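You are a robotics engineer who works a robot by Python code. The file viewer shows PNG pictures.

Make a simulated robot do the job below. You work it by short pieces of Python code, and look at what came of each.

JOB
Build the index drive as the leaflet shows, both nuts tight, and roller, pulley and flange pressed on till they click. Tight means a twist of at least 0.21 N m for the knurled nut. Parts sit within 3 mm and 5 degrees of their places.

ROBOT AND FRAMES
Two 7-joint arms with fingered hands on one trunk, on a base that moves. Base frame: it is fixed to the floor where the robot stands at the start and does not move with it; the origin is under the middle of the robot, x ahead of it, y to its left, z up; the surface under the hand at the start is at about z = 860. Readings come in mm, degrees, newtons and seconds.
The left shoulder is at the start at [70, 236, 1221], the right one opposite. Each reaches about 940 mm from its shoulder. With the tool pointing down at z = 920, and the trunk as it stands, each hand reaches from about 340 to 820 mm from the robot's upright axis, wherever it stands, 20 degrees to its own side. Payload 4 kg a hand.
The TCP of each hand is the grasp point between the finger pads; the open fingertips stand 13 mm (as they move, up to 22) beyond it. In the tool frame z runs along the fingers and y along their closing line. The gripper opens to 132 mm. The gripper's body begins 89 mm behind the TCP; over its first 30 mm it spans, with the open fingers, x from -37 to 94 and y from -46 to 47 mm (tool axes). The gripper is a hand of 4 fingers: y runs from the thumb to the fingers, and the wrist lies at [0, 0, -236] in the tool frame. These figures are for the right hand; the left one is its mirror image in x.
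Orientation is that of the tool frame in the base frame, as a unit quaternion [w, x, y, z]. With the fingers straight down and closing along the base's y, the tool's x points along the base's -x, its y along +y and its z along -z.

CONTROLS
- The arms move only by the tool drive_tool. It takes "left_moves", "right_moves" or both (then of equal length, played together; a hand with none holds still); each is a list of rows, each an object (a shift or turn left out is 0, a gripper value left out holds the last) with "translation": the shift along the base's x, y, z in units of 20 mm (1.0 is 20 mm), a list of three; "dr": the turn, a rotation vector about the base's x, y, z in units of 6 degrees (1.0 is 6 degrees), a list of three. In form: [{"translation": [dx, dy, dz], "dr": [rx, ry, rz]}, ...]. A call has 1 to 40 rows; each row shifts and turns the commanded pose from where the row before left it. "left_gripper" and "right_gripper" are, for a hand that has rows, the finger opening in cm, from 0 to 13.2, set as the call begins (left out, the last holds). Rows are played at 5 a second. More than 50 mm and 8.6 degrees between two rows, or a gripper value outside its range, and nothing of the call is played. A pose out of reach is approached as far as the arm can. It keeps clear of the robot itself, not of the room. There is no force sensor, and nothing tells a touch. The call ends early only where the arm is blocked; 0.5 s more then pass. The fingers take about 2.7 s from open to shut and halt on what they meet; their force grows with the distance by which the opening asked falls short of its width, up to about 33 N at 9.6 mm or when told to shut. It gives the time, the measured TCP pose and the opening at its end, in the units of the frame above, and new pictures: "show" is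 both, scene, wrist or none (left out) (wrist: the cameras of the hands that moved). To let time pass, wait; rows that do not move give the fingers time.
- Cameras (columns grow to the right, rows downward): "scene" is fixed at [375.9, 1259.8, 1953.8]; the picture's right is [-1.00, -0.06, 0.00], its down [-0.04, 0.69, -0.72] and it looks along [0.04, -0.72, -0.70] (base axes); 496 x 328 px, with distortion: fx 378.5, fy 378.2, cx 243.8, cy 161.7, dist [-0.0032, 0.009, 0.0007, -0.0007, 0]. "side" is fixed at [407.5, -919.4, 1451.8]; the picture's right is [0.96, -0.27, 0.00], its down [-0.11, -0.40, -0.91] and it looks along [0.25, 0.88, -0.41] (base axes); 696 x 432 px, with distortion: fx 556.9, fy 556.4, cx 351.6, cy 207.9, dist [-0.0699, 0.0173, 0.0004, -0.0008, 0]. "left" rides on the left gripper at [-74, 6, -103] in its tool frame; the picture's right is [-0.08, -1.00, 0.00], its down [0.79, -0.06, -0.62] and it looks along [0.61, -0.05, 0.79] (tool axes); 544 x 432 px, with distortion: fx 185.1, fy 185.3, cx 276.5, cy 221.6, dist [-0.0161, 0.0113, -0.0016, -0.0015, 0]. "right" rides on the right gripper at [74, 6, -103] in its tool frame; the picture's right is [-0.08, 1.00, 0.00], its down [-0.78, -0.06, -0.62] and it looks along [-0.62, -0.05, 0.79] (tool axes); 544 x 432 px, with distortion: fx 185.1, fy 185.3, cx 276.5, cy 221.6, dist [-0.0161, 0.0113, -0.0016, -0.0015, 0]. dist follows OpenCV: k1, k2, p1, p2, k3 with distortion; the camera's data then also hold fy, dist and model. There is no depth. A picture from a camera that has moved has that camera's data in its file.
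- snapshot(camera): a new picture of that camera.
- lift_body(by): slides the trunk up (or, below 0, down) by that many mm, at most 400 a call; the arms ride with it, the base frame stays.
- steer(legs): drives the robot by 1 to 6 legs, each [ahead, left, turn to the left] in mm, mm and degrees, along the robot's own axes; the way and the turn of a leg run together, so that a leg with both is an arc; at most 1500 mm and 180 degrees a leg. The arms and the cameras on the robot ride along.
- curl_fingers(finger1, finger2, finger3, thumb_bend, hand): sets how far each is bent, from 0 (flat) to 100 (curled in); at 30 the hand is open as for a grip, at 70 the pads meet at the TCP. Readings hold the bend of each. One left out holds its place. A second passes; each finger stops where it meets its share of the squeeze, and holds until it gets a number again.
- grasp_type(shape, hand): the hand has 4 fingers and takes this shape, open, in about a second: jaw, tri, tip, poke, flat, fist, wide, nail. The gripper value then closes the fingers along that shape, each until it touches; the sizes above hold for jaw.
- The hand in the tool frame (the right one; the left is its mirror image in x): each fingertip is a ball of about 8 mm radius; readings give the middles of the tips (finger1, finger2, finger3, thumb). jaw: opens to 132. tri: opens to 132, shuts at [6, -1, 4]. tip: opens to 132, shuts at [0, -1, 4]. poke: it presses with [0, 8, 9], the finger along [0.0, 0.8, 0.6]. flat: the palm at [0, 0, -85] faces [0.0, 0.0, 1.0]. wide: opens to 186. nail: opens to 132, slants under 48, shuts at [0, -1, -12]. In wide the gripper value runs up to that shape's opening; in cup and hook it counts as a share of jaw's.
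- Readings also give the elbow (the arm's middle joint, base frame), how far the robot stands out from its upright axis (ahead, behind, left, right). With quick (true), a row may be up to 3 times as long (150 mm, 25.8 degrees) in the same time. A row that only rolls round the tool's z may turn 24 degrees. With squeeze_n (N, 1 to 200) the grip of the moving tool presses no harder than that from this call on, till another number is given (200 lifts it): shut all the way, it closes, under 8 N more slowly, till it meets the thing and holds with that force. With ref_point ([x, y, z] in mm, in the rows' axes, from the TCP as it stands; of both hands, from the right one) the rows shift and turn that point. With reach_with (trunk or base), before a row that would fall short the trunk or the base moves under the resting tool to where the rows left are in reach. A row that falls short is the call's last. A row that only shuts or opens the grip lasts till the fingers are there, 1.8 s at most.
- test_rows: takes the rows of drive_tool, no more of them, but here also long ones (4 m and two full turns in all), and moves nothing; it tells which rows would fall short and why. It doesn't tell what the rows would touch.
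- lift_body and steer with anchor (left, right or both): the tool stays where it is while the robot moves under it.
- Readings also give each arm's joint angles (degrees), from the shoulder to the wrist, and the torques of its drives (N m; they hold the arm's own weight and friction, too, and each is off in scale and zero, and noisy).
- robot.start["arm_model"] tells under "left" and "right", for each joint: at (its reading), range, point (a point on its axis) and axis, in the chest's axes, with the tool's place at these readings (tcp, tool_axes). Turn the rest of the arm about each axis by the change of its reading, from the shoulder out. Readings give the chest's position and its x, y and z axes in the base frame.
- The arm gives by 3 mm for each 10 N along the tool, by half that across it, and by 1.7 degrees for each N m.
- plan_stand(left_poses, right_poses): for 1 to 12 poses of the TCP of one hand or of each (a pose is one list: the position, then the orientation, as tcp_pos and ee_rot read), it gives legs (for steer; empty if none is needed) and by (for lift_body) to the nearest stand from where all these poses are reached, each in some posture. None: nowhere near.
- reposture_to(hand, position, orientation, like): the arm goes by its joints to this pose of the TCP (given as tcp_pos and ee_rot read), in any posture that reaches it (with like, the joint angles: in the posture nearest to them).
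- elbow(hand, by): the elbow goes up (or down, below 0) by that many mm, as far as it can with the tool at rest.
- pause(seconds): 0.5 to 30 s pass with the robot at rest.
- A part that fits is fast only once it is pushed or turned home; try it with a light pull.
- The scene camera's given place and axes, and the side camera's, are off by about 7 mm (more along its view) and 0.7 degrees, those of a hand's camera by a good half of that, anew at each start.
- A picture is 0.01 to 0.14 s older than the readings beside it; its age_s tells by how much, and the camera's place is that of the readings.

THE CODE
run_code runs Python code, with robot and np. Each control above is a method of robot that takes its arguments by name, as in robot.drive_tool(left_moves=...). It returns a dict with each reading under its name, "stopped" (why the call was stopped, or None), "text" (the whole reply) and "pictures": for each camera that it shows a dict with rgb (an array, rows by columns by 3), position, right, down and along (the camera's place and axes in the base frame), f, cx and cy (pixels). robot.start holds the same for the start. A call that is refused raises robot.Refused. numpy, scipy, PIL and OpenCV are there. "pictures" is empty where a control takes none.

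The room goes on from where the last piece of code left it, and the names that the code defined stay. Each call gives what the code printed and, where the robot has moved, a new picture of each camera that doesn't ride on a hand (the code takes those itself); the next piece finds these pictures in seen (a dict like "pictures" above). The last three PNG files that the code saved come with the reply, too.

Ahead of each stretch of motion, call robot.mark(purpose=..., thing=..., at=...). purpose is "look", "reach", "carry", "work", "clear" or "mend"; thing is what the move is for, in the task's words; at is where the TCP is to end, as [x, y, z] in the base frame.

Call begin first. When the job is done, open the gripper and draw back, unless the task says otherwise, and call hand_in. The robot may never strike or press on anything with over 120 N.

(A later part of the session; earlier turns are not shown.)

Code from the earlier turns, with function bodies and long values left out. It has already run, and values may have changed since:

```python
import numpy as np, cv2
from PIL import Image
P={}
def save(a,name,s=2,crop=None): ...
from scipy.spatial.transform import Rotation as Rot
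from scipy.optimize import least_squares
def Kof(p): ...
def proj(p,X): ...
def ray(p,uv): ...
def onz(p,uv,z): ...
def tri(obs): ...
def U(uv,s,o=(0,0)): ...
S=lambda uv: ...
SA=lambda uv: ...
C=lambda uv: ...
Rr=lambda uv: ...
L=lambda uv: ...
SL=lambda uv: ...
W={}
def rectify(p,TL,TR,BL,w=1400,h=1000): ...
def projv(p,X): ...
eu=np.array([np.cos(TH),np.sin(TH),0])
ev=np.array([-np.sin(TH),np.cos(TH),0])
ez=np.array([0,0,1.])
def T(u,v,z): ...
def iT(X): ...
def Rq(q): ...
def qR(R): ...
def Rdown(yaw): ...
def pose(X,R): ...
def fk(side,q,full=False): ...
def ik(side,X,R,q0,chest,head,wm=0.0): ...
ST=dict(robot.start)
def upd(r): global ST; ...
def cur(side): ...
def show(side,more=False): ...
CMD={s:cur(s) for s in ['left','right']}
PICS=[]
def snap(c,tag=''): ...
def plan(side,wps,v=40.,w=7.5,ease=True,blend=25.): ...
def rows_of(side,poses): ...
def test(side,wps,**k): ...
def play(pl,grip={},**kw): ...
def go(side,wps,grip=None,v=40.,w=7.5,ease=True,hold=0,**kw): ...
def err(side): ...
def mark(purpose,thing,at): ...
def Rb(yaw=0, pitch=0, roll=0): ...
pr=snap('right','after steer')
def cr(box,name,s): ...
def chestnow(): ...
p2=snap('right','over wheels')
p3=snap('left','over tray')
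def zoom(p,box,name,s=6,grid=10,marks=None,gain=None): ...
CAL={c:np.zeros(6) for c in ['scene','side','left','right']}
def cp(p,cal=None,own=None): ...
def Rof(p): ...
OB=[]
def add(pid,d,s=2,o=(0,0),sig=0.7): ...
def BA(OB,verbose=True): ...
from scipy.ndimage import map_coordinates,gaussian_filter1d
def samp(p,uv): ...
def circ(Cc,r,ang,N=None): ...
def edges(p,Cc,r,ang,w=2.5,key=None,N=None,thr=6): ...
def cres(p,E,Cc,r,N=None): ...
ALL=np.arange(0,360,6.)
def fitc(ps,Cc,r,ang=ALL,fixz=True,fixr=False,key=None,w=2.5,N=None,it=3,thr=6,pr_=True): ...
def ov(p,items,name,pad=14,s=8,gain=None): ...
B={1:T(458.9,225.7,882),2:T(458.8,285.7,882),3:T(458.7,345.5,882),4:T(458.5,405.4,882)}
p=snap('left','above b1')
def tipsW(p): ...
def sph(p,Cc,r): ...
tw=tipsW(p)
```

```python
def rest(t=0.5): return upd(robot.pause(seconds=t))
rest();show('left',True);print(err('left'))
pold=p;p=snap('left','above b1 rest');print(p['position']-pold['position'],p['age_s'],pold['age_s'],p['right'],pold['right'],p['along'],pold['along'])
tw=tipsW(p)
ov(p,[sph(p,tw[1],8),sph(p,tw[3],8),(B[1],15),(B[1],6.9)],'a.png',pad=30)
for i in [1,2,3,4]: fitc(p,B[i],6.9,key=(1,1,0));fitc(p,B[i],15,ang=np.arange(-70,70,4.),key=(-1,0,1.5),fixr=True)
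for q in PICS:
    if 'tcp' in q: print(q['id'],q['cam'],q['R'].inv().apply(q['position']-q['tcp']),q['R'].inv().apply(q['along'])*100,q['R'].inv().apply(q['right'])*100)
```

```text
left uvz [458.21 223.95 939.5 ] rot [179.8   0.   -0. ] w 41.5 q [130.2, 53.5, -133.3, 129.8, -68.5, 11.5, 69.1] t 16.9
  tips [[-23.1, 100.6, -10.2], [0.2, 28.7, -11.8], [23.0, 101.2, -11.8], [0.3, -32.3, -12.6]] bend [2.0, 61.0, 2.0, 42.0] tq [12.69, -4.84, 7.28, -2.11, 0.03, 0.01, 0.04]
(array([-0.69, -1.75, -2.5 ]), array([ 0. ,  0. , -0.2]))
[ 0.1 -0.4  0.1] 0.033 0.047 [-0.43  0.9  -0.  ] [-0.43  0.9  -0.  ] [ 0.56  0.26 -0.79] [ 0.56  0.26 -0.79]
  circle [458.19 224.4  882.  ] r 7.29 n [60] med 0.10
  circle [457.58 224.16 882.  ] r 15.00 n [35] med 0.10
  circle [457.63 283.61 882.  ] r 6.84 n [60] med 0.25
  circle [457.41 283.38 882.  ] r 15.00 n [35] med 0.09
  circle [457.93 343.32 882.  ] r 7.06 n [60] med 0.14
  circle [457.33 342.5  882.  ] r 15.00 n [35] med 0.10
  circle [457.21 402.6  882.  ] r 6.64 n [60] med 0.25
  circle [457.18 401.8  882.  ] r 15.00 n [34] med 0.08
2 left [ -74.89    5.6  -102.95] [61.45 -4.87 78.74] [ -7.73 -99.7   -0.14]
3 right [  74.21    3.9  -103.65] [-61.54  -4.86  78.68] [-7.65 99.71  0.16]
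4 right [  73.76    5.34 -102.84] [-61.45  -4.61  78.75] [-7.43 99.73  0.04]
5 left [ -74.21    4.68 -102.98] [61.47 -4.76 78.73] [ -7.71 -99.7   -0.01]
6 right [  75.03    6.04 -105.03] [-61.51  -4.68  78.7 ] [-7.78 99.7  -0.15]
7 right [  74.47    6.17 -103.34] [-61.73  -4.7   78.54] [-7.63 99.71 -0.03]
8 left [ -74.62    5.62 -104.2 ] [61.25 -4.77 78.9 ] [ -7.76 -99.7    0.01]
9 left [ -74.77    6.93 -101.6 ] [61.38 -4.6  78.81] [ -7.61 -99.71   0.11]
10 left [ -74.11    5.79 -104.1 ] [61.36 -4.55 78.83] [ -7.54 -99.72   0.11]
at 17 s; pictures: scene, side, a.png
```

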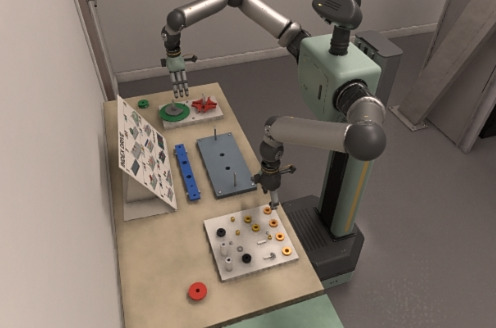

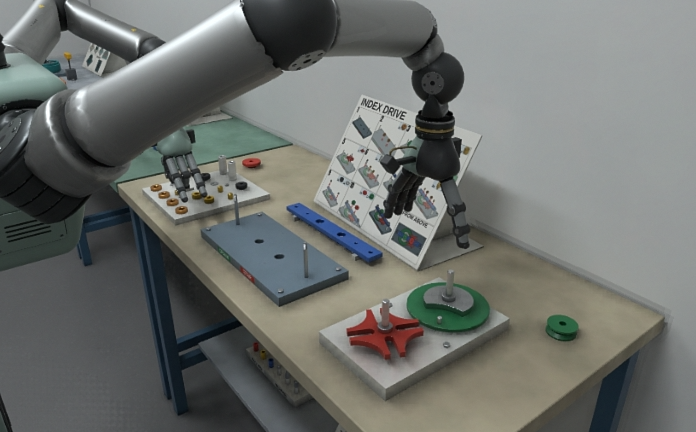

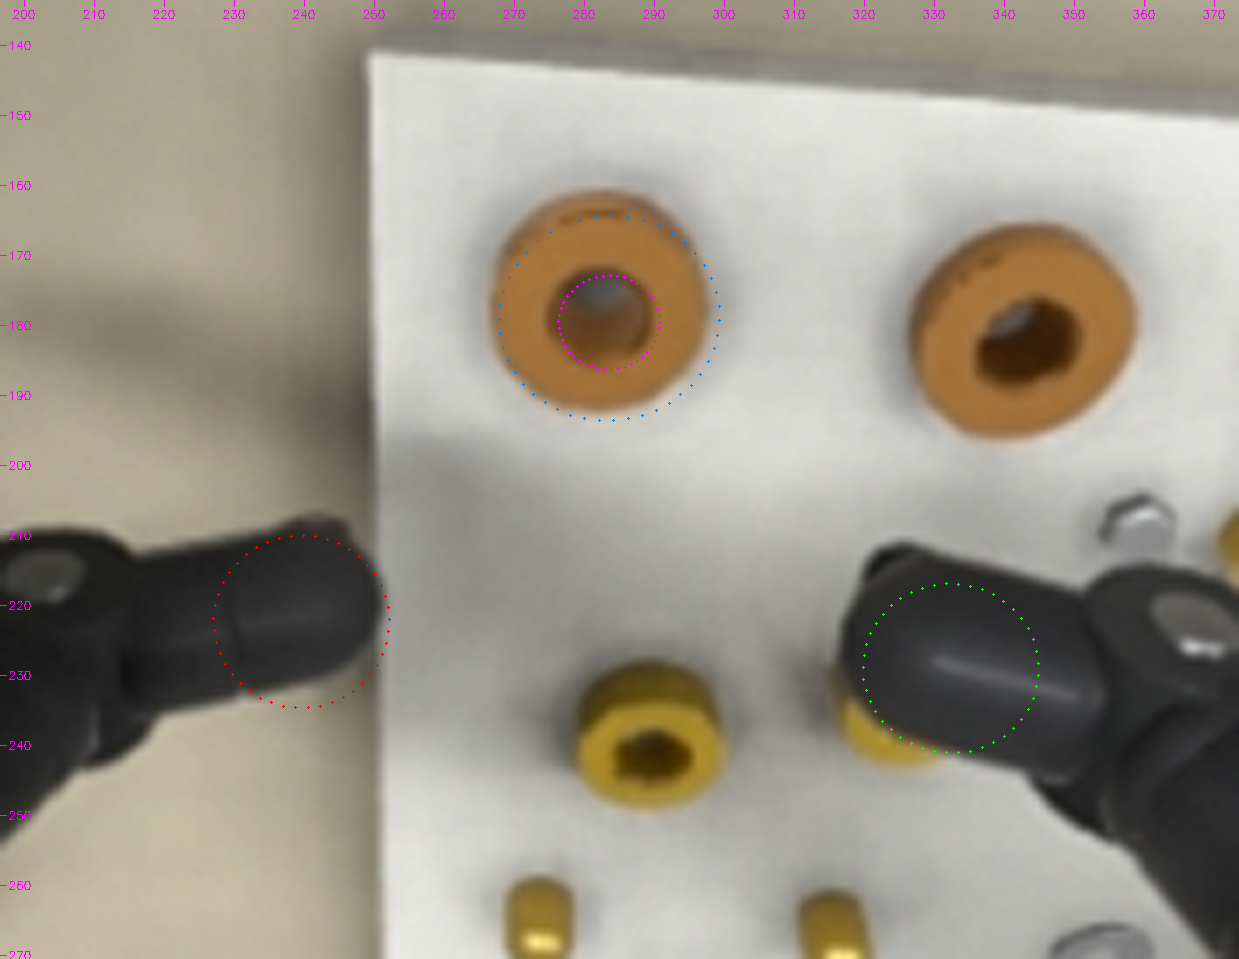

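```python
def mkR(al,ri):
    al=np.array(al)/np.linalg.norm(al);ri=np.array(ri);ri=ri-al*(ri@al);ri/=np.linalg.norm(ri);return np.array([ri,np.cross(al,ri),al])
MNT={'left':(np.array([-74.3,5.7,-103.3]),mkR([.6143,-.0472,.7877],[-.0766,-.9971,0])),'right':(np.array([74.3,5.7,-103.3]),mkR([-.6143,-.0472,.7877],[-.0766,.9971,0]))}
def toolof(p):
    q=cp(p,np.zeros(6));t,M=MNT[p['cam']];Rt=q['R0'].T@M
    return q['position']-Rt@t,Rot.from_matrix(Rt)
def tipsW(p): X,R=toolof(p);return X+R.apply(p['tips'])
def sidesplit(p,Cc,r,margin=12):
    d=cp(p)['position']-Cc;a0=np.degrees(np.arctan2(d@ev,d@eu));D=np.hypot(d@eu,d@ev)
    if D<=r*1.02: return ALL,np.array([])
    h=np.degrees(np.arccos(r/D));return np.arange(a0+h+2,a0+360-h-2,6.),np.arange(a0-h+margin,a0+h-margin,6.)
OBJ={}
for i in range(1,5): OBJ['bush%d'%i]=dict(g='bush',key=(-1,0,1.3),pics=[2,5,8,10,4])
for i in (1,2): OBJ['yel%d'%i]=dict(g='yel',key=(-.5,-.5,1),pics=[2,8,10,4] if i==1 else [2,8,4])
OBJ['knurl']=dict(g='knurl',key=(1,1,1),pics=[2,8,4]);OBJ['knurl2']=dict(g='knurl',key=(1,1,1),pics=[8,10])
GRP={'bush':np.array([15,882,873.]),'yel':np.array([13,883.2,872.]),'knurl':np.array([15,887.2,877.])}
def BA2(OB,verbose=False):
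    OBx=[o for o in OB if o[1] not in OBJ or PICS[o[0]]['cam'] in('scene','side')]
    names=sorted({o[1] for o in OBx if sum(x[1]==o[1] for x in OBx)>1}|set(OBJ));OBx=[o for o in OBx if o[1] in names]
    pids=sorted({o[0] for o in OBx}|{i for o in OBJ.values() for i in o['pics']});cams=list(CAL);gs=list(GRP)
    X0=np.array([W[n] if n in W else tri([(cp(PICS[o[0]]),o[2]) for o in OBx if o[1]==n])[0] for n in names])
    idx={i:([names.index(o[1]) for o in OBx if o[0]==i],np.array([o[2] for o in OBx if o[0]==i]),np.array([o[3] for o in OBx if o[0]==i])) for i in pids}
    ED={i:[] for i in pids}
    for n,o in OBJ.items():
        g=GRP[o['g']]
        for i in o['pics']:
            q=cp(PICS[i]);c=np.r_[W[n][:2],g[1]];fa,na=sidesplit(PICS[i],c,g[0])
            for k,a in ((1,fa),(2,na)):
                if len(a)>2 and not(k==2 and o.get('top')):
                    E=edges(q,np.r_[W[n][:2],g[k]],g[0],a,3,o['key'])
                    if len(E)>4:
                        nn=cv2.undistortPointsIter(E.reshape(-1,1,2),Kof(q),np.array(q['dist'],float),None,None,(3,50,1e-9)).reshape(-1,2)
                        ED[i].append((names.index(n),gs.index(o['g']),k,np.c_[nn,np.ones(len(nn))]))
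    n1=24+6*len(pids);n2=n1+3*len(gs)
    def un(x): return dict(zip(cams,x[:24].reshape(4,6))),dict(zip(pids,x[24:n1].reshape(-1,6))),x[n1:n2].reshape(-1,3),x[n2:].reshape(-1,3)
    def f(x):
        cal,own,G,X=un(x);r=[];X=X.copy()
        for n,o in OBJ.items():
            j=names.index(n);r.append([X[j,2]-G[gs.index(o['g']),1]])
        for i in pids:
            p=cp(PICS[i],cal[PICS[i]['cam']],own[i]);j,uv,s=idx[i]
            if len(j): r.append(((projv(p,X[j])-uv)/s[:,None]).ravel())
            for j,g,k,nn in ED[i]:
                d=nn@p['R0'];t=(G[g,k]-p['position'][2])/d[:,2];Y=p['position'][:2]+d[:,:2]*t[:,None]
                r.append((np.linalg.norm(Y-X[j,:2],axis=1)-G[g,0])*p['f']/t/0.7)
        for i in pids: r.append(own[i]/np.array([.5]*3+[.08]*3)*(1 if PICS[i]['cam'] in('left','right') else 100))
        for c in cams: r.append(cal[c]/(np.array([3]*3+[.4]*3) if c in('left','right') else np.array([7,7,12,.7,.7,.7])))
        r.append((G-np.array([GRP[g] for g in gs])).ravel()/10)
        return np.concatenate(r)
    s=least_squares(f,np.r_[np.concatenate([CAL[c] for c in cams]),np.concatenate([PICS[i].get('own',np.zeros(6)) for i in pids]),np.concatenate([GRP[g] for g in gs]),X0.ravel()],loss='soft_l1',f_scale=1.,max_nfev=25)
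    cal,own,G,X=un(s.x);sd=np.sqrt(np.diag(np.linalg.pinv(s.jac.T@s.jac)))
    for k,c in enumerate(cams): CAL[c]=cal[c];print(c,cal[c],sd[6*k:6*k+6])
    for g,v in zip(gs,G): GRP[g]=v;print(g,v)
    for i in pids: PICS[i]['own']=own[i];print(i,own[i])
    for n,x in zip(names,X):
        W[n]=x
        if verbose: print(n,iT(x))
add(10,{'trayNR':(370,52)},7,(197,133),.4)
import time;t0=time.time()
OB=[o for o in OB if o[0]!=10]
BA2(OB);BA2(OB,True);print(time.time()-t0)
tw=tipsW(p)
ov(p,[sph(p,tw[1],8),sph(p,tw[3],9),(W['bush1'],15),(W['bush1'],6.9)],'a.png',pad=30)
ov(p3,[sph(p3,t,8) for t in tipsW(p3)],'b.png',pad=20);ov(p2,[sph(p2,t,8) for t in tipsW(p2)],'c.png',pad=20)
print(iT(toolof(p)[0]))
```

```text
scene [-0.47 -0.25  3.27  0.59  0.01  0.04] [5.4  5.28 4.86 0.21 0.21 0.23]
side [ 2.82  4.58 -1.59 -0.32  0.23  0.03] [3.83 4.77 4.42 0.22 0.17 0.19]
left [-3.69 -1.28 -3.78 -0.19 -0.16 -0.17] [0.62 1.54 1.82 0.15 0.11 0.12]
right [ 3.08 -0.95 -0.32  0.01  0.24  0.12] [1.32 1.84 1.95 0.17 0.13 0.13]
bush [ 14.74 880.6  872.55]
yel [ 12.26 883.93 873.39]
knurl [ 14.92 886.76 876.34]
0 [ 0. -0. -0.  0.  0.  0.]
1 [ 0. -0. -0. -0.  0.  0.]
2 [-0.04  0.01 -0.33 -0.01 -0.01 -0.01]
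3 [ 0.    0.29  0.06 -0.02  0.05 -0.01]
4 [ 0.01 -0.01  0.03  0.01 -0.01  0.04]
5 [0.02 0.01 0.5  0.01 0.   0.04]
7 [ 0.04 -0.19 -0.11  0.   -0.02 -0.02]
8 [-0.16 -0.53 -0.61 -0.   -0.01 -0.03]
10 [ 0.11  0.35  0.46 -0.    0.01 -0.01]
scene [-0.47 -0.24  3.03  0.58  0.    0.04] [5.41 5.28 4.87 0.21 0.21 0.23]
side [ 3.19  4.71 -1.93 -0.32  0.22  0.03] [3.85 4.78 4.45 0.22 0.17 0.19]
left [-3.82 -1.28 -3.67 -0.17 -0.14 -0.16] [0.62 1.53 1.81 0.15 0.11 0.12]
right [ 2.84 -0.72 -0.15  0.04  0.24  0.12] [1.34 1.82 1.94 0.17 0.14 0.13]
bush [ 14.78 880.32 872.53]
yel [ 12.19 883.94 873.33]
knurl [ 14.93 886.66 876.25]
0 [ 0. -0. -0.  0.  0.  0.]
1 [ 0. -0. -0. -0.  0.  0.]
2 [-0.04  0.02 -0.36 -0.01 -0.02 -0.  ]
3 [ 0.01  0.3   0.06 -0.02  0.05 -0.01]
4 [ 0.02  0.    0.05  0.02 -0.01  0.04]
5 [ 0.02  0.01  0.45  0.01 -0.    0.04]
7 [ 0.04 -0.21 -0.13  0.01 -0.03 -0.02]
8 [-0.16 -0.5  -0.61 -0.01 -0.01 -0.03]
10 [ 0.1   0.33  0.57  0.    0.03 -0.01]
bridgeBigL [693.89 -32.19 878.28]
bridgeBigR [ 693.54 -117.01  878.3 ]
bridgeL [694.14  71.36 878.77]
bridgeR [ 693.26 -219.63  879.98]
bush1 [458.68 225.01 880.55]
bush2 [458.54 285.21 880.52]
bush3 [458.39 345.31 880.56]
bush4 [458.21 405.46 880.49]
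drivertop [ 670.16 -464.16  956.87]
flange [769.05 448.55 873.06]
holeL [533.66 -32.69 875.64]
holeR [ 533.59 -118.    876.74]
knurl [593.29 392.88 886.55]
knurl2 [644.97 268.93 886.54]
leafBL [768.51 103.15 861.22]
leafBR [ 745.03 -310.8   859.42]
leafTL [ 919.38   98.03 1121.21]
leafTR [ 892.47 -320.67 1121.32]
pin [ 618.32 -494.53  902.86]
pulley [ 803.21 -610.89  873.81]
screwBL [600.76  85.15 878.32]
screwBR [ 599.96 -234.65  879.66]
screwFL [467.58  84.59 878.63]
screwFR [ 467.8  -234.82  880.12]
sp1 [656.91 346.18 923.28]
sp2 [656.74 406.31 923.26]
startop [ 524.62 -464.89  957.24]
studL0 [533.93  70.06 876.48]
studL1 [534.18  69.45 951.1 ]
studR0 [ 534.13 -220.47  876.66]
studR1 [ 534.61 -220.61  950.22]
trayFR [688.95 193.51 871.98]
trayNL [427.94 438.   871.16]
trayNR [428.6  192.94 871.15]
tscrew1 [491.15 315.45 875.58]
washA [601.05 346.39 872.75]
wscrew1 [ 595.31 -394.9   883.09]
wscrew2 [ 595.07 -534.85  883.04]
yel1 [538.89 241.29 883.76]
yel2 [524.77 285.22 883.77]
24.12515950202942
[458.51 223.99 940.79]
at 17 s; pictures: a.png, b.png, c.png
```

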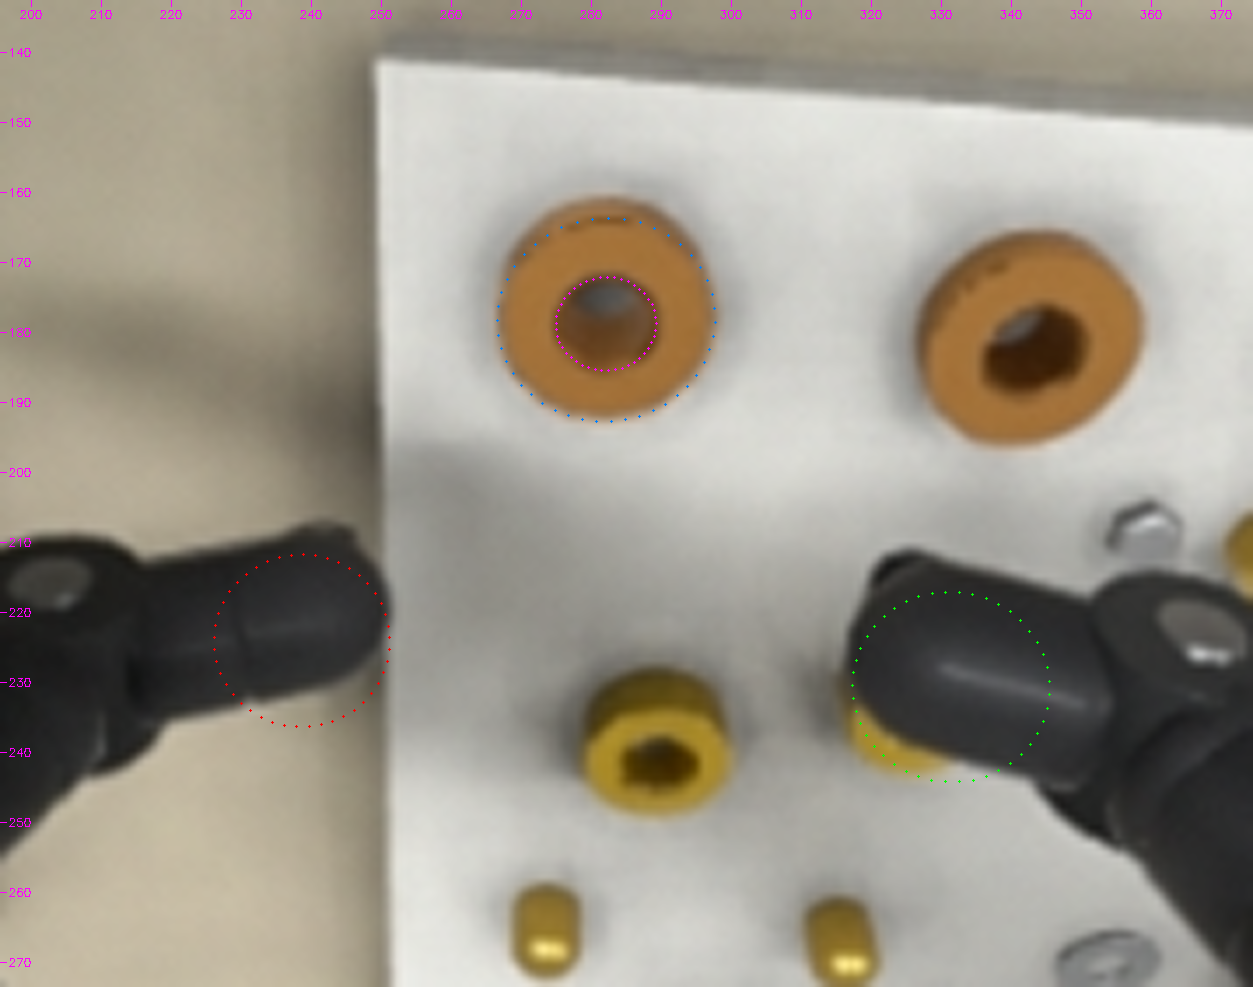

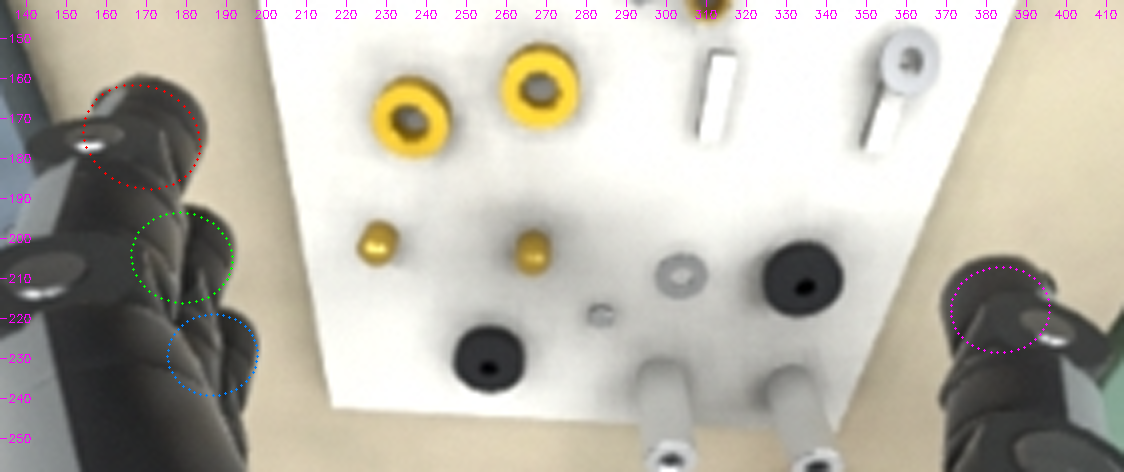

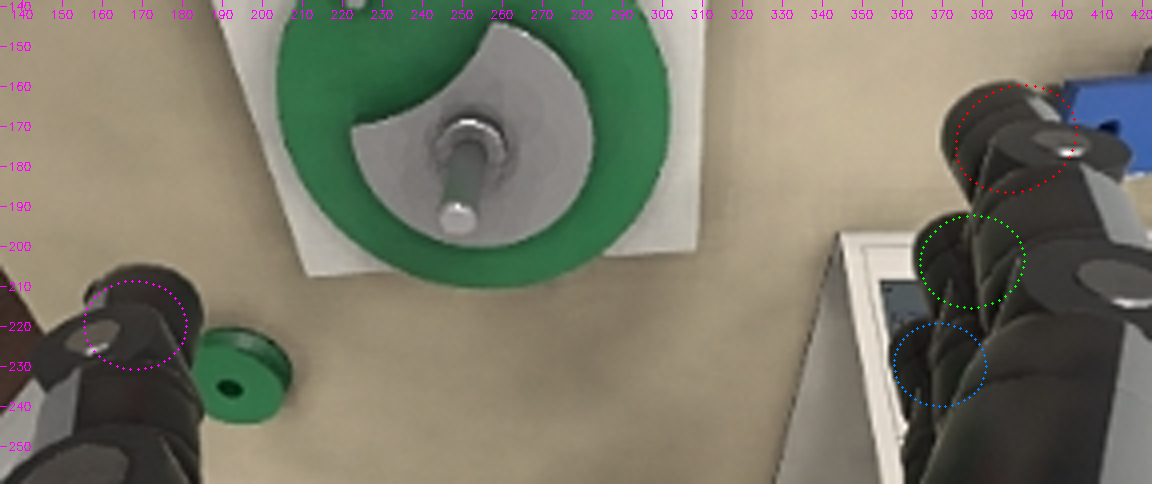

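```python
OFF={'left':np.zeros(3),'right':np.zeros(3)}
def setoff(p): 
    X,R=toolof(p);OFF[p['cam']]=X-CMD[p['cam']][0];print('true',iT(X),'off',iT(OFF[p['cam']]),'rot',iT(np.degrees((R*CMD[p['cam']][1].inv()).as_rotvec())))
setoff(p)
tg=T(458.6,224.1,877)
go('left',[(tg-OFF['left']+20*ez,None),(tg-OFF['left'],None)],v=16)
show('left',True);pa=snap('left','b1 877');print(iT(toolof(pa)[0]))
ims=[zoom(pa,(215,185,355,275),None,7)]
for dz in [-3]:
    go('left',[(CMD['left'][0]+dz*ez,None)]);show('left',True);pb=snap('left','b1 low');print(iT(toolof(pb)[0]))
    ims.append(zoom(pb,(215,185,355,275),None,7))
Image.fromarray(np.vstack(ims)).save('a.png')
```

```text
true [458.51 223.99 940.79] off [-0.39 -1.71 -1.21] rot [-0.05  0.06 -0.24]
left uvz [458.48 224.92 877.5 ] rot [179.8   0.   -0. ] w 42.1 q [115.5, 54.8, -128.4, 127.0, -67.8, 1.4, 67.0] t 18.5
  tips [[-23.1, 101.1, -9.9], [-0.8, 29.5, -10.4], [23.0, 101.2, -11.8], [0.3, -32.3, -12.6]] bend [2.0, 60.0, 2.0, 42.0] tq [13.5, -2.94, 7.62, -0.71, 0.08, -0.05, 0.06]
[458.74 223.76 876.41]
left uvz [459.19 224.53 877.6 ] rot [179.69   0.06   0.34] w 42.1 q [115.3, 54.7, -128.4, 126.9, -67.8, 1.1, 67.1] t 18.9
  tips [[-23.1, 101.1, -9.9], [-0.8, 29.5, -10.4], [23.0, 101.2, -11.8], [-0.1, -30.4, -12.3]] bend [2.0, 60.0, 2.0, 42.0] tq [11.69, -3.76, 6.71, -0.41, 0.1, 0.11, 0.12]
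[458.87 223.2  877.34]
at 19 s; pictures: scene, side, a.png
```

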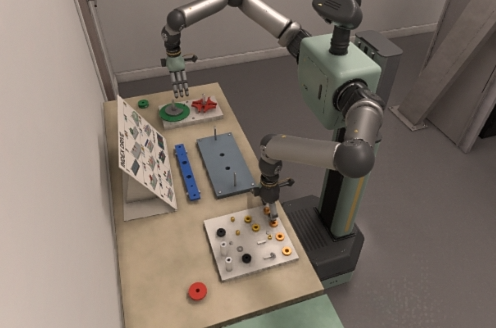

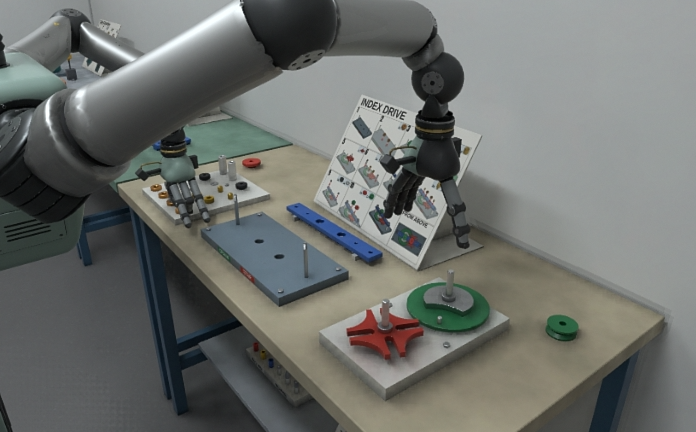

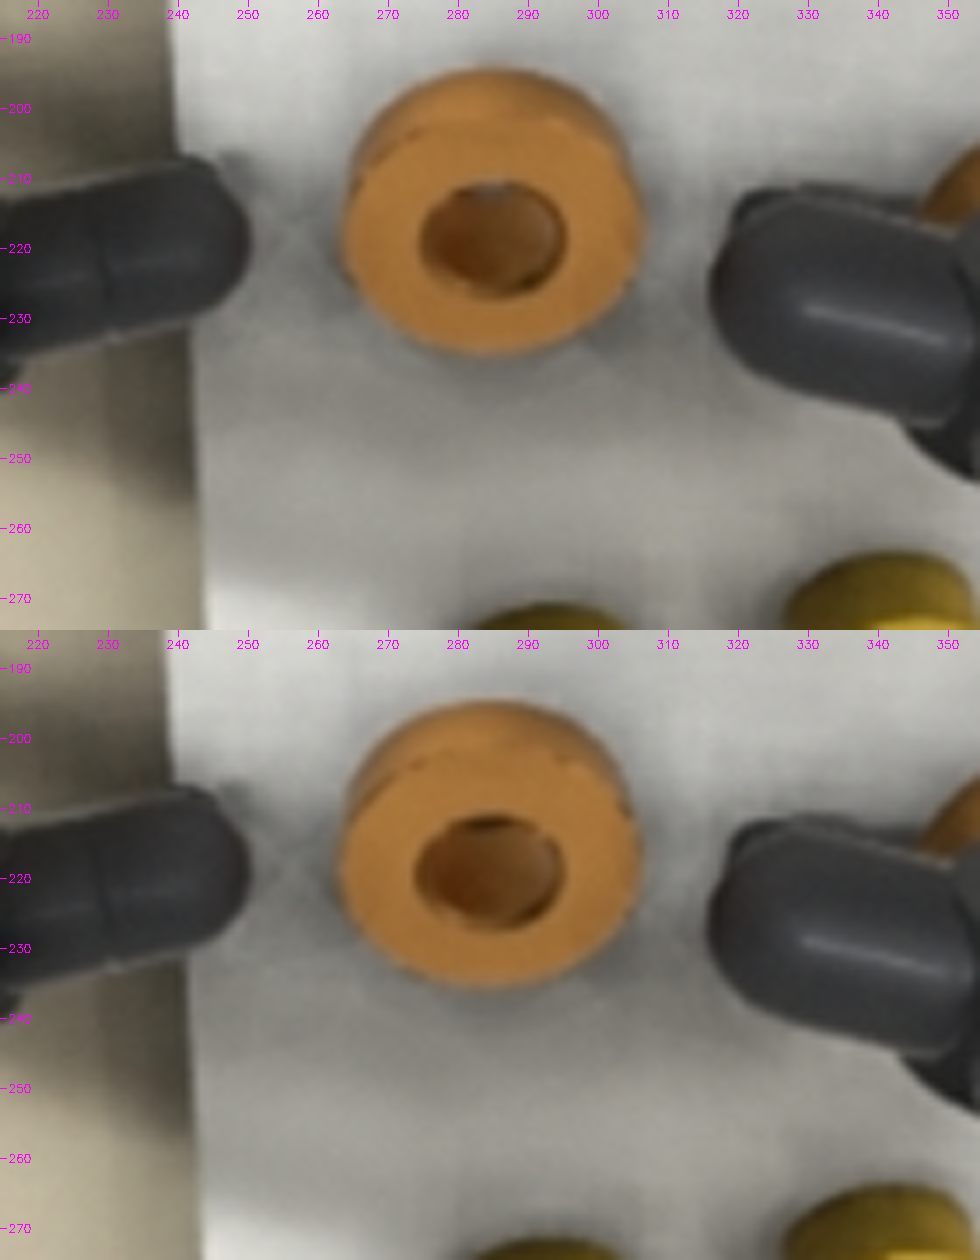

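```python
rest();show('left',True);pc=snap('left','b1 low rest');print(iT(toolof(pc)[0]),iT(CMD['left'][0]))
zoom(pc,(205,175,365,275),'a.png',8)
for q in (pa,pb,pc):
    c=W['bush1'].copy();c[2]=880.3;fitc(q,c,14.8,ang=np.arange(-75,75,3.),key=(-1,0,1.3),fixr=True);fitc(q,c,7.1,fixr=False,key=(1,1,0))
zoom(seen['side'],(150,170,250,240),'b.png',10)
```

```text
left uvz [459.34 224.37 877.2 ] rot [179.69   0.08   0.45] w 42.1 q [115.3, 54.5, -128.4, 126.9, -67.9, 1.1, 67.2] t 19.4
  tips [[-23.1, 101.1, -9.9], [-0.8, 29.5, -10.4], [23.0, 101.2, -11.8], [-0.1, -30.4, -12.3]] bend [2.0, 60.0, 2.0, 42.0] tq [11.93, -3.81, 6.43, -1.06, 0.11, -0.04, 0.02]
[459.87 224.29 876.58] [458.99 225.81 875.21]
  circle [458.22 225.32 880.3 ] r 14.80 n [50] med 0.10
  circle [458.62 225.51 880.3 ] r 7.35 n [60] med 0.10
  circle [459.72 224.57 880.3 ] r 14.80 n [50] med 0.10
  circle [459.84 224.76 880.3 ] r 7.47 n [60] med 0.11
  circle [460.29 225.79 880.3 ] r 14.80 n [50] med 0.10
  circle [460.43 225.96 880.3 ] r 7.47 n [60] med 0.09
at 19 s; pictures: scene, side, a.png, b.png
```

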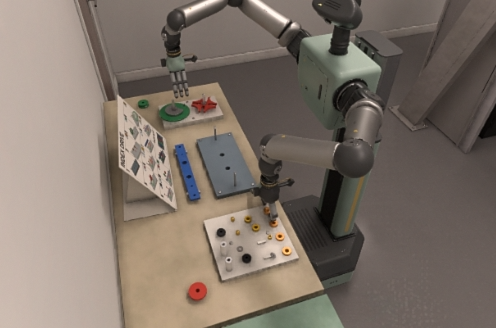

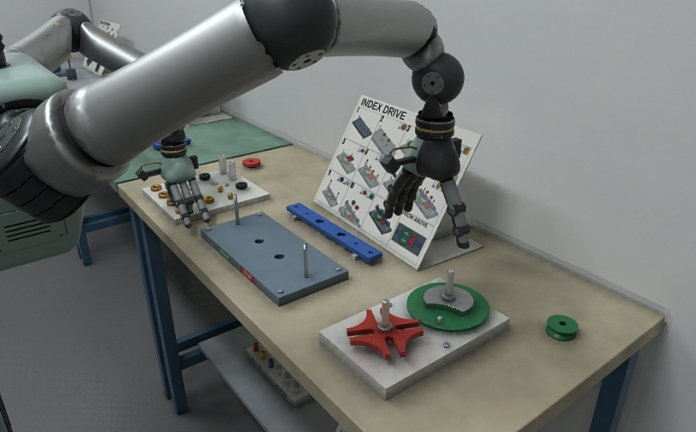

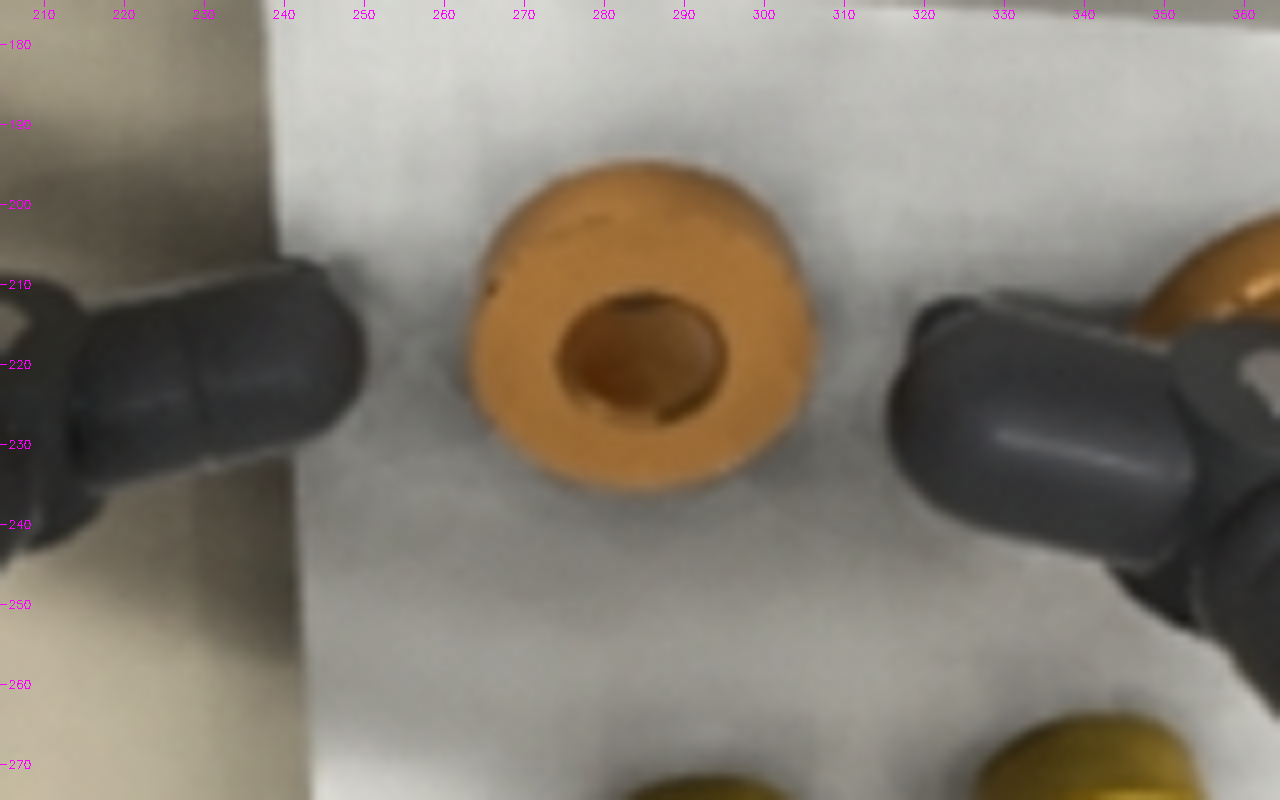

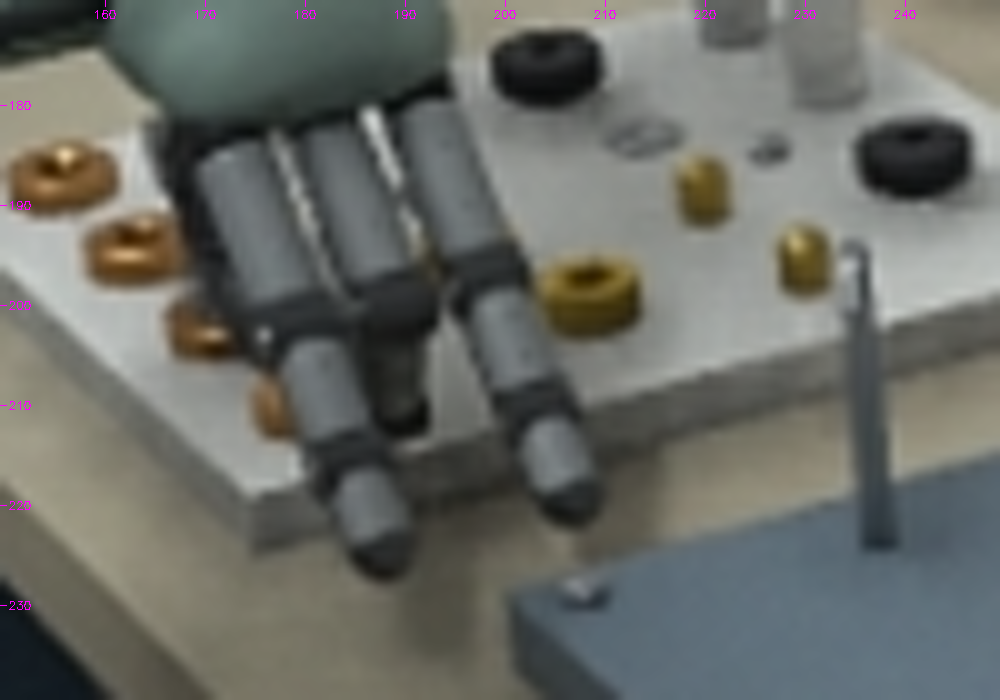

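```python
mark('reach','first bushing',T(458.6,224.5,886))
go('left',[(T(458.6,224.5,920)-OFF['left'],None)],v=20)
upd(robot.grasp_type(shape='tip',hand='left'));show('left',True)
go('left',[(T(458.6,224.5,908)-OFF['left'],None)],grip=40,v=2,ease=False,hold=4)
show('left',True);p=snap('left','b1 tip 908');setoff(p);tw=tipsW(p)
ov(p,[sph(p,tw[1],8),sph(p,tw[3],9),(W['bush1'],15),(W['bush1'],6.9)],'a.png',pad=30)
c=W['bush1'].copy();c[2]=880.3;fitc(p,c,14.8,ang=np.arange(-75,75,3.),key=(-1,0,1.3),fixr=True);fitc(p,c,7.1,fixr=False,key=(1,1,0))
```

```text
left uvz [458.83 225.53 920.9 ] rot [179.8   -0.11   0.02] w 131.3 q [120.6, 56.3, -125.2, 128.8, -72.7, 7.0, 67.9] t 21.4
  tips [[-23.1, 101.1, -9.9], [-0.5, 73.3, 5.3], [23.0, 101.2, -11.8], [1.0, -74.8, 4.0]] bend [2.0, 30.0, 2.0, 32.0] tq [13.01, -4.34, 7.44, -1.16, -0.01, 0.01, 0.07]
left uvz [459.57 225.24 909.3 ] rot [179.8   -0.11   0.02] w 40.9 q [120.5, 55.5, -127.4, 128.4, -70.7, 5.9, 67.8] t 23.8
  tips [[-22.9, 99.8, -10.7], [0.3, 27.0, 5.8], [22.8, 98.8, -8.1], [0.0, -31.4, 3.0]] bend [3.0, 59.0, 3.0, 56.0] tq [13.57, -4.06, 7.89, -1.23, 0.02, -0.03, 0.02]
true [459.36 224.81 909.65] off [ 0.37 -1.4   0.44] rot [-0.03  0.04 -0.19]
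  circle [459.31 225.56 880.3 ] r 14.80 n [50] med 0.10
  circle [459.32 225.64 880.3 ] r 7.50 n [60] med 0.10
at 24 s; pictures: scene, side, a.png
```

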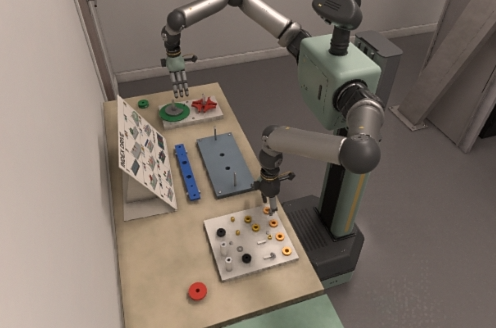

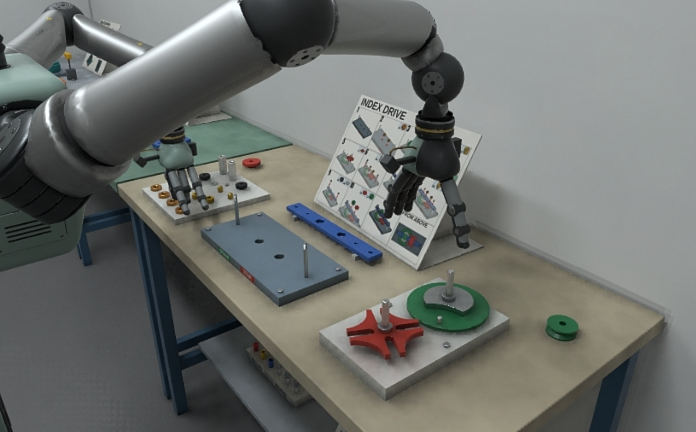

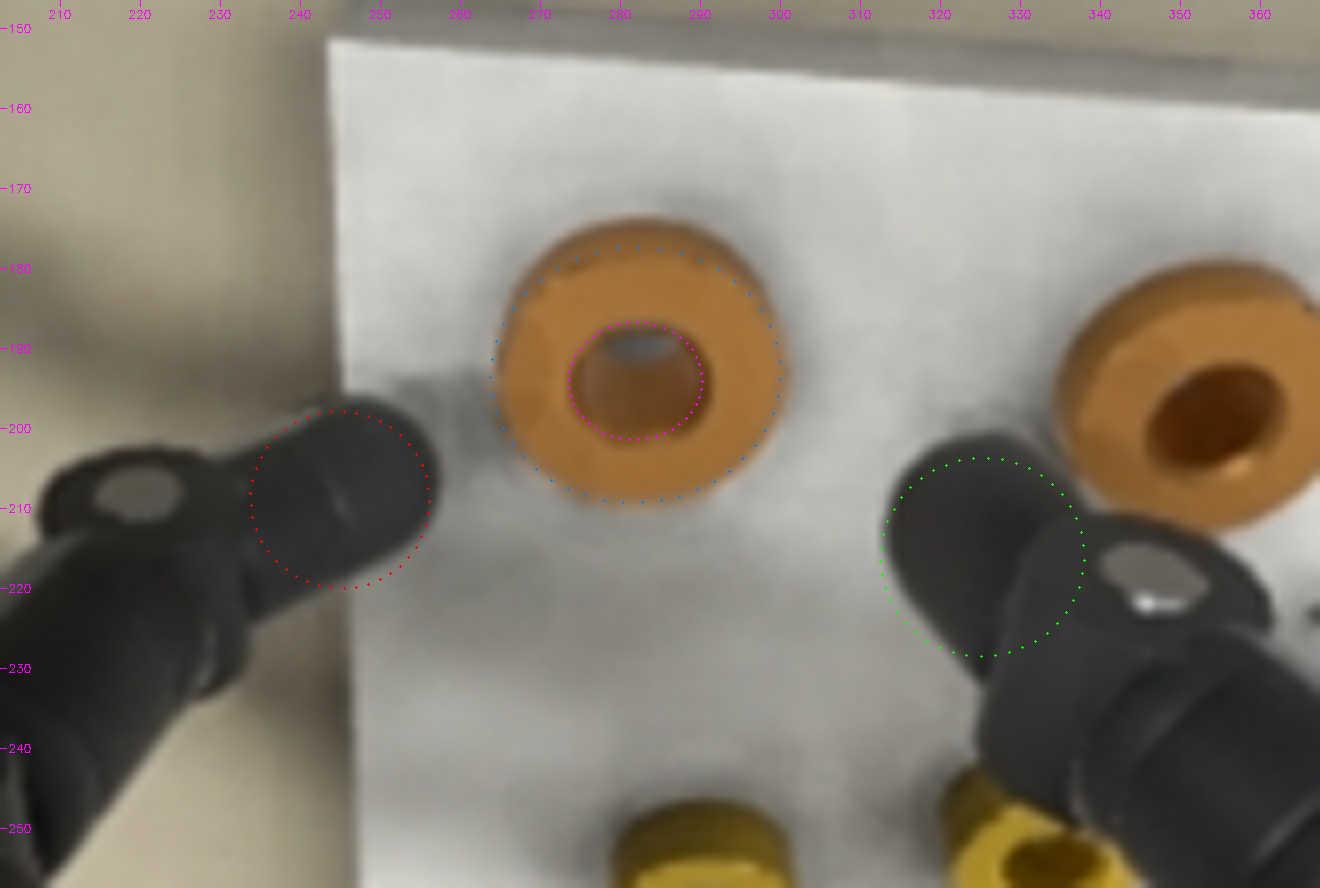

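```python
TIPOB=[('left',[0,29.0,-11.2],(239.5,221)),('left',[0,-31.5,-12.4],(331,227)),('left',[0,27.2,5.2],(247.3,206)),('left',[0,-30.8,3.8],(325.5,213))]
def toolcam(c,cal=None):
    t,M=MNT[c];q=dict(P[c]);q.pop('own',None);q.update(position=t,R0=M);return cp(q,cal,np.zeros(6))
import inspect
_ls=least_squares
def BA3(OB,verbose=False):
    global least_squares
    def ls(f,x0,**k):
        cams=list(CAL)
        def g(x):
            cal=dict(zip(cams,x[:24].reshape(4,6)))
            return np.concatenate([f(x)]+[(projv(toolcam(c,cal[c]),np.array([X],float))[0]-uv)/s for c,X,uv,s in [(o+(1.2,))[:4] for o in TIPOB]])
        return _ls(g,x0,**k)
    least_squares=ls
    try: BA2(OB,verbose)
    finally: least_squares=_ls
OBJ['bush1']['pics']+= [p['id'],pa['id']];OBJ['bush2']['pics']+=[];OBJ['bush3']['pics']+=[p['id']];OBJ['bush4']['pics']+=[p['id']]
BA3(OB,True)
for c,X,uv in TIPOB: print(projv(toolcam(c),np.array([X],float))[0]-uv)
print(iT(toolcam('left')['position'])*0,toolcam('left')['position'],toolcam('right')['position']);setoff(p)
```

```text
scene [-0.93 -1.15  2.23  0.6   0.01  0.02] [5.43 5.28 4.62 0.21 0.21 0.23]
side [ 3.69  3.37 -2.56 -0.31  0.21  0.06] [3.87 4.43 4.28 0.21 0.17 0.19]
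left [-4.35  0.52 -5.14 -0.09 -0.13 -0.13] [0.45 0.56 0.97 0.14 0.11 0.11]
right [ 2.72  0.69 -1.42  0.07  0.26  0.14] [1.13 1.39 1.52 0.17 0.13 0.13]
bush [ 14.76 882.59 874.62]
yel [ 12.19 886.07 875.42]
knurl [ 14.94 888.68 878.32]
0 [ 0. -0.  0.  0.  0.  0.]
1 [ 0. -0. -0. -0.  0.  0.]
2 [ 0.06 -0.1  -0.29  0.    0.    0.  ]
3 [ 0.02  0.32  0.07 -0.02  0.05 -0.01]
4 [ 0.05 -0.01  0.13  0.01 -0.01  0.04]
5 [ 0.15 -0.08  0.42  0.02  0.02  0.05]
7 [ 0.01 -0.22 -0.16  0.01 -0.03 -0.02]
8 [-0.21 -0.22 -0.56 -0.01  0.01 -0.03]
10 [-0.07  0.59  0.63 -0.    0.04 -0.03]
11 [ 0.03  0.05  0.29 -0.01  0.    0.  ]
14 [-0.06 -0.09 -0.67  0.02 -0.04  0.  ]
bridgeBigL [694.11 -32.19 880.11]
bridgeBigR [ 693.76 -116.97  880.09]
bridgeL [694.34  71.31 880.73]
bridgeR [ 693.47 -219.66  881.79]
bush1 [458.94 224.93 882.8 ]
bush2 [458.79 285.14 882.76]
bush3 [458.64 345.29 882.82]
bush4 [458.47 405.48 882.75]
drivertop [ 670.41 -464.26  958.55]
flange [769.24 448.45 875.1 ]
holeL [533.88 -32.71 877.62]
holeR [ 533.79 -118.01  878.63]
knurl [593.59 392.9  888.59]
knurl2 [645.17 268.86 888.58]
leafBL [768.69 103.1  863.18]
leafBR [ 745.2  -310.84  861.15]
leafTL [ 919.64   97.86 1123.09]
leafTR [ 892.72 -320.87 1122.97]
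pin [ 618.52 -494.61  904.53]
pulley [ 803.37 -610.96  875.39]
screwBL [600.98  85.1  880.31]
screwBR [ 600.15 -234.65  881.51]
screwFL [467.84  84.5  880.81]
screwFR [ 468.   -234.83  881.96]
sp1 [657.16 346.08 925.37]
sp2 [656.99 406.19 925.38]
startop [ 524.8  -464.98  958.97]
studL0 [534.14  69.85 878.68]
studL1 [534.44  69.36 953.13]
studR0 [ 534.32 -220.52  878.52]
studR1 [ 534.84 -220.66  952.03]
trayFR [689.12 193.48 873.95]
trayNL [428.18 438.02 873.45]
trayNR [428.83 192.86 873.33]
tscrew1 [491.42 315.4  877.73]
washA [601.31 346.34 874.84]
wscrew1 [ 595.5  -394.93  884.81]
wscrew2 [ 595.24 -534.93  884.7 ]
yel1 [539.15 241.22 885.88]
yel2 [525.03 285.18 885.89]
[ 0.2  -0.26]
[-0.91  0.47]
[-1.55  1.1 ]
[-1.24  0.35]
[-0.  0. -0.] [ -76.72   10.25 -107.67] [  74.42    8.44 -104.85]
true [459.24 224.66 908.95] off [ 0.25 -1.55 -0.26] rot [-0.06  0.06 -0.21]
at 24 s; pictures: none, as the robot has not moved
```

```python
def gt(side,wps,**k): return go(side,[(X-OFF[side],R) for X,R in wps],**k)
def grip(side,w,sq=None,n=1):
    kw={} if sq is None else {'squeeze_n':sq}
    return play({side:[CMD[side]]*n},{side:w},**kw)
gt('left',[(T(458.9,224.0,887.2),None)],v=9,hold=1)
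pa=snap('left','b1 pre');print(iT(toolof(pa)[0]))
grip('left',0,10);show('left',True)
pb=snap('left','b1 grip');print(iT(toolof(pb)[0]))
Image.fromarray(np.vstack([zoom(q,(215,175,355,255),None,7) for q in (pa,pb)])).save('a.png')
```

```text
[461.25 224.13 889.79]
left uvz [458.72 225.26 889.4 ] rot [179.8   -0.07   0.25] w 34.5 q [117.5, 55.0, -128.0, 127.5, -69.0, 3.0, 67.4] t 25.7
  tips [[-22.8, 101.5, -12.1], [0.7, 24.6, 5.4], [22.9, 99.3, -9.3], [0.2, -27.4, 3.1]] bend [1.0, 61.0, 4.0, 59.0] tq [11.29, -4.5, 6.09, -0.21, 0.48, 0.15, 0.08]
[459.44 224.14 890.98]
at 26 s; pictures: scene, side, a.png
```

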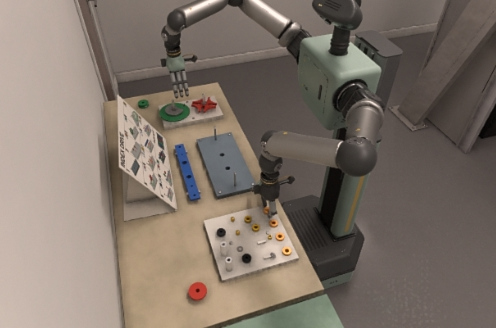

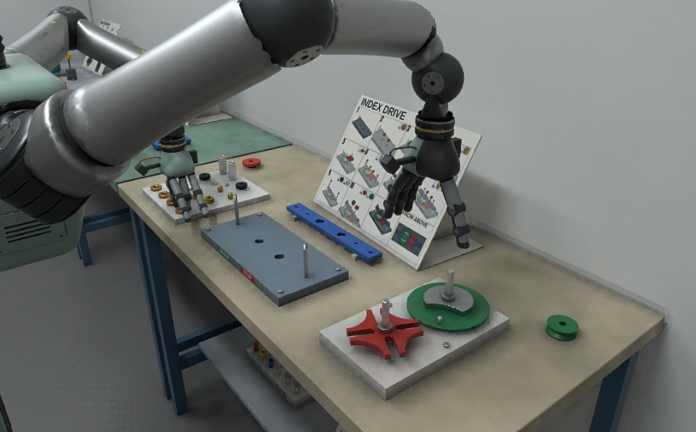

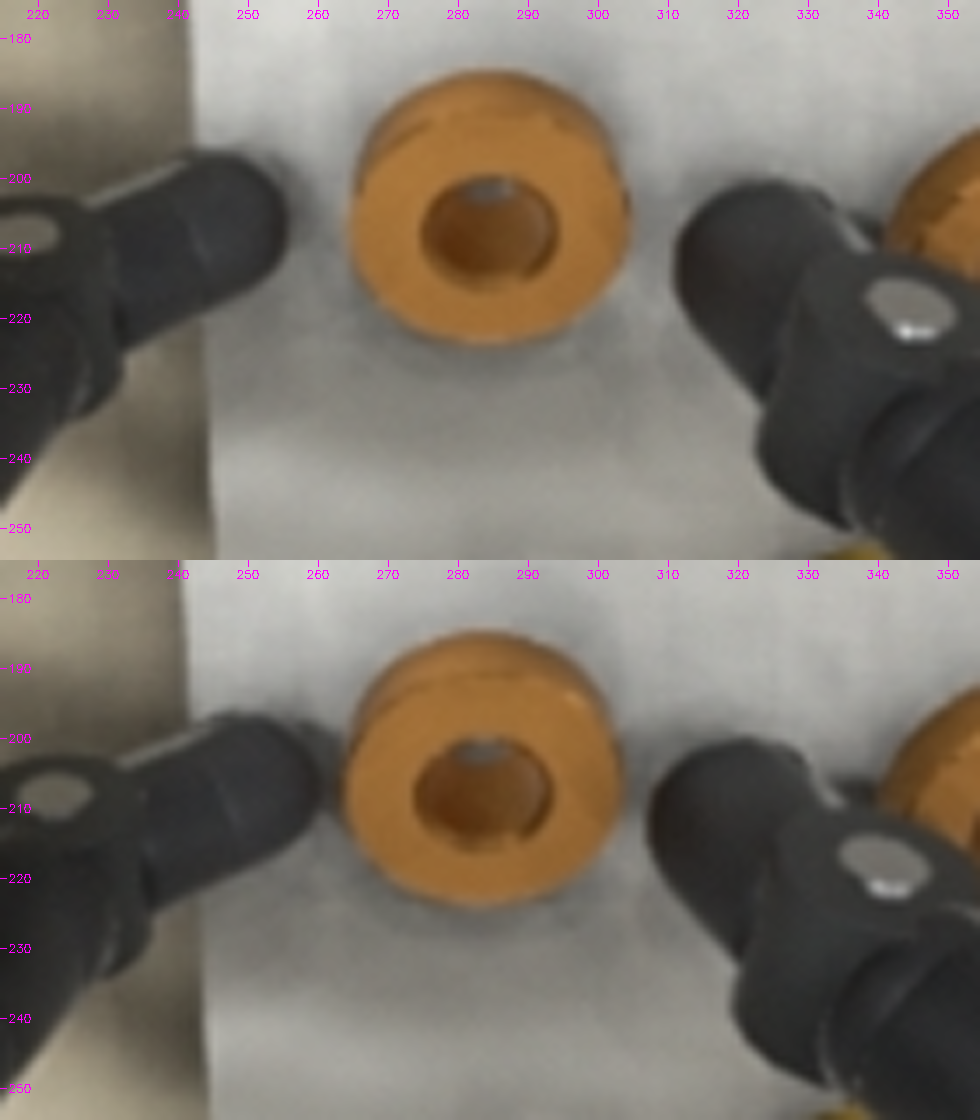

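```python
rest();show('left',True)
go('left',[(CMD['left'][0]+2.2*ez,None)],hold=3);show('left',True)
pc=snap('left','b1 grip2');print(iT(toolof(pc)[0]))
zoom(pc,(215,175,355,255),'a.png',8)
```

```text
left uvz [459.92 225.32 890.1 ] rot [179.8    0.06   0.34] w 27.9 q [117.5, 54.9, -128.0, 127.5, -69.1, 3.0, 67.5] t 26.2
  tips [[-22.8, 101.5, -12.1], [0.2, 21.5, 4.9], [22.9, 99.3, -9.3], [0.0, -25.4, 4.0]] bend [1.0, 62.0, 4.0, 61.0] tq [11.14, -4.21, 5.93, -0.08, 0.85, 0.29, 0.03]
left uvz [460.2  225.21 890.  ] rot [179.69   0.02   0.11] w 26.1 q [117.5, 55.2, -128.0, 127.5, -69.1, 3.2, 67.3] t 27.5
  tips [[-22.4, 86.3, -0.2], [0.4, 19.1, 4.4], [23.0, 87.2, 0.9], [-0.4, -22.8, 3.2]] bend [18.0, 63.0, 16.0, 62.0] tq [12.15, -3.01, 6.7, -0.83, 0.08, 0.13, 0.1]
[460.88 225.05 890.62]
at 28 s; pictures: scene, side, a.png
```

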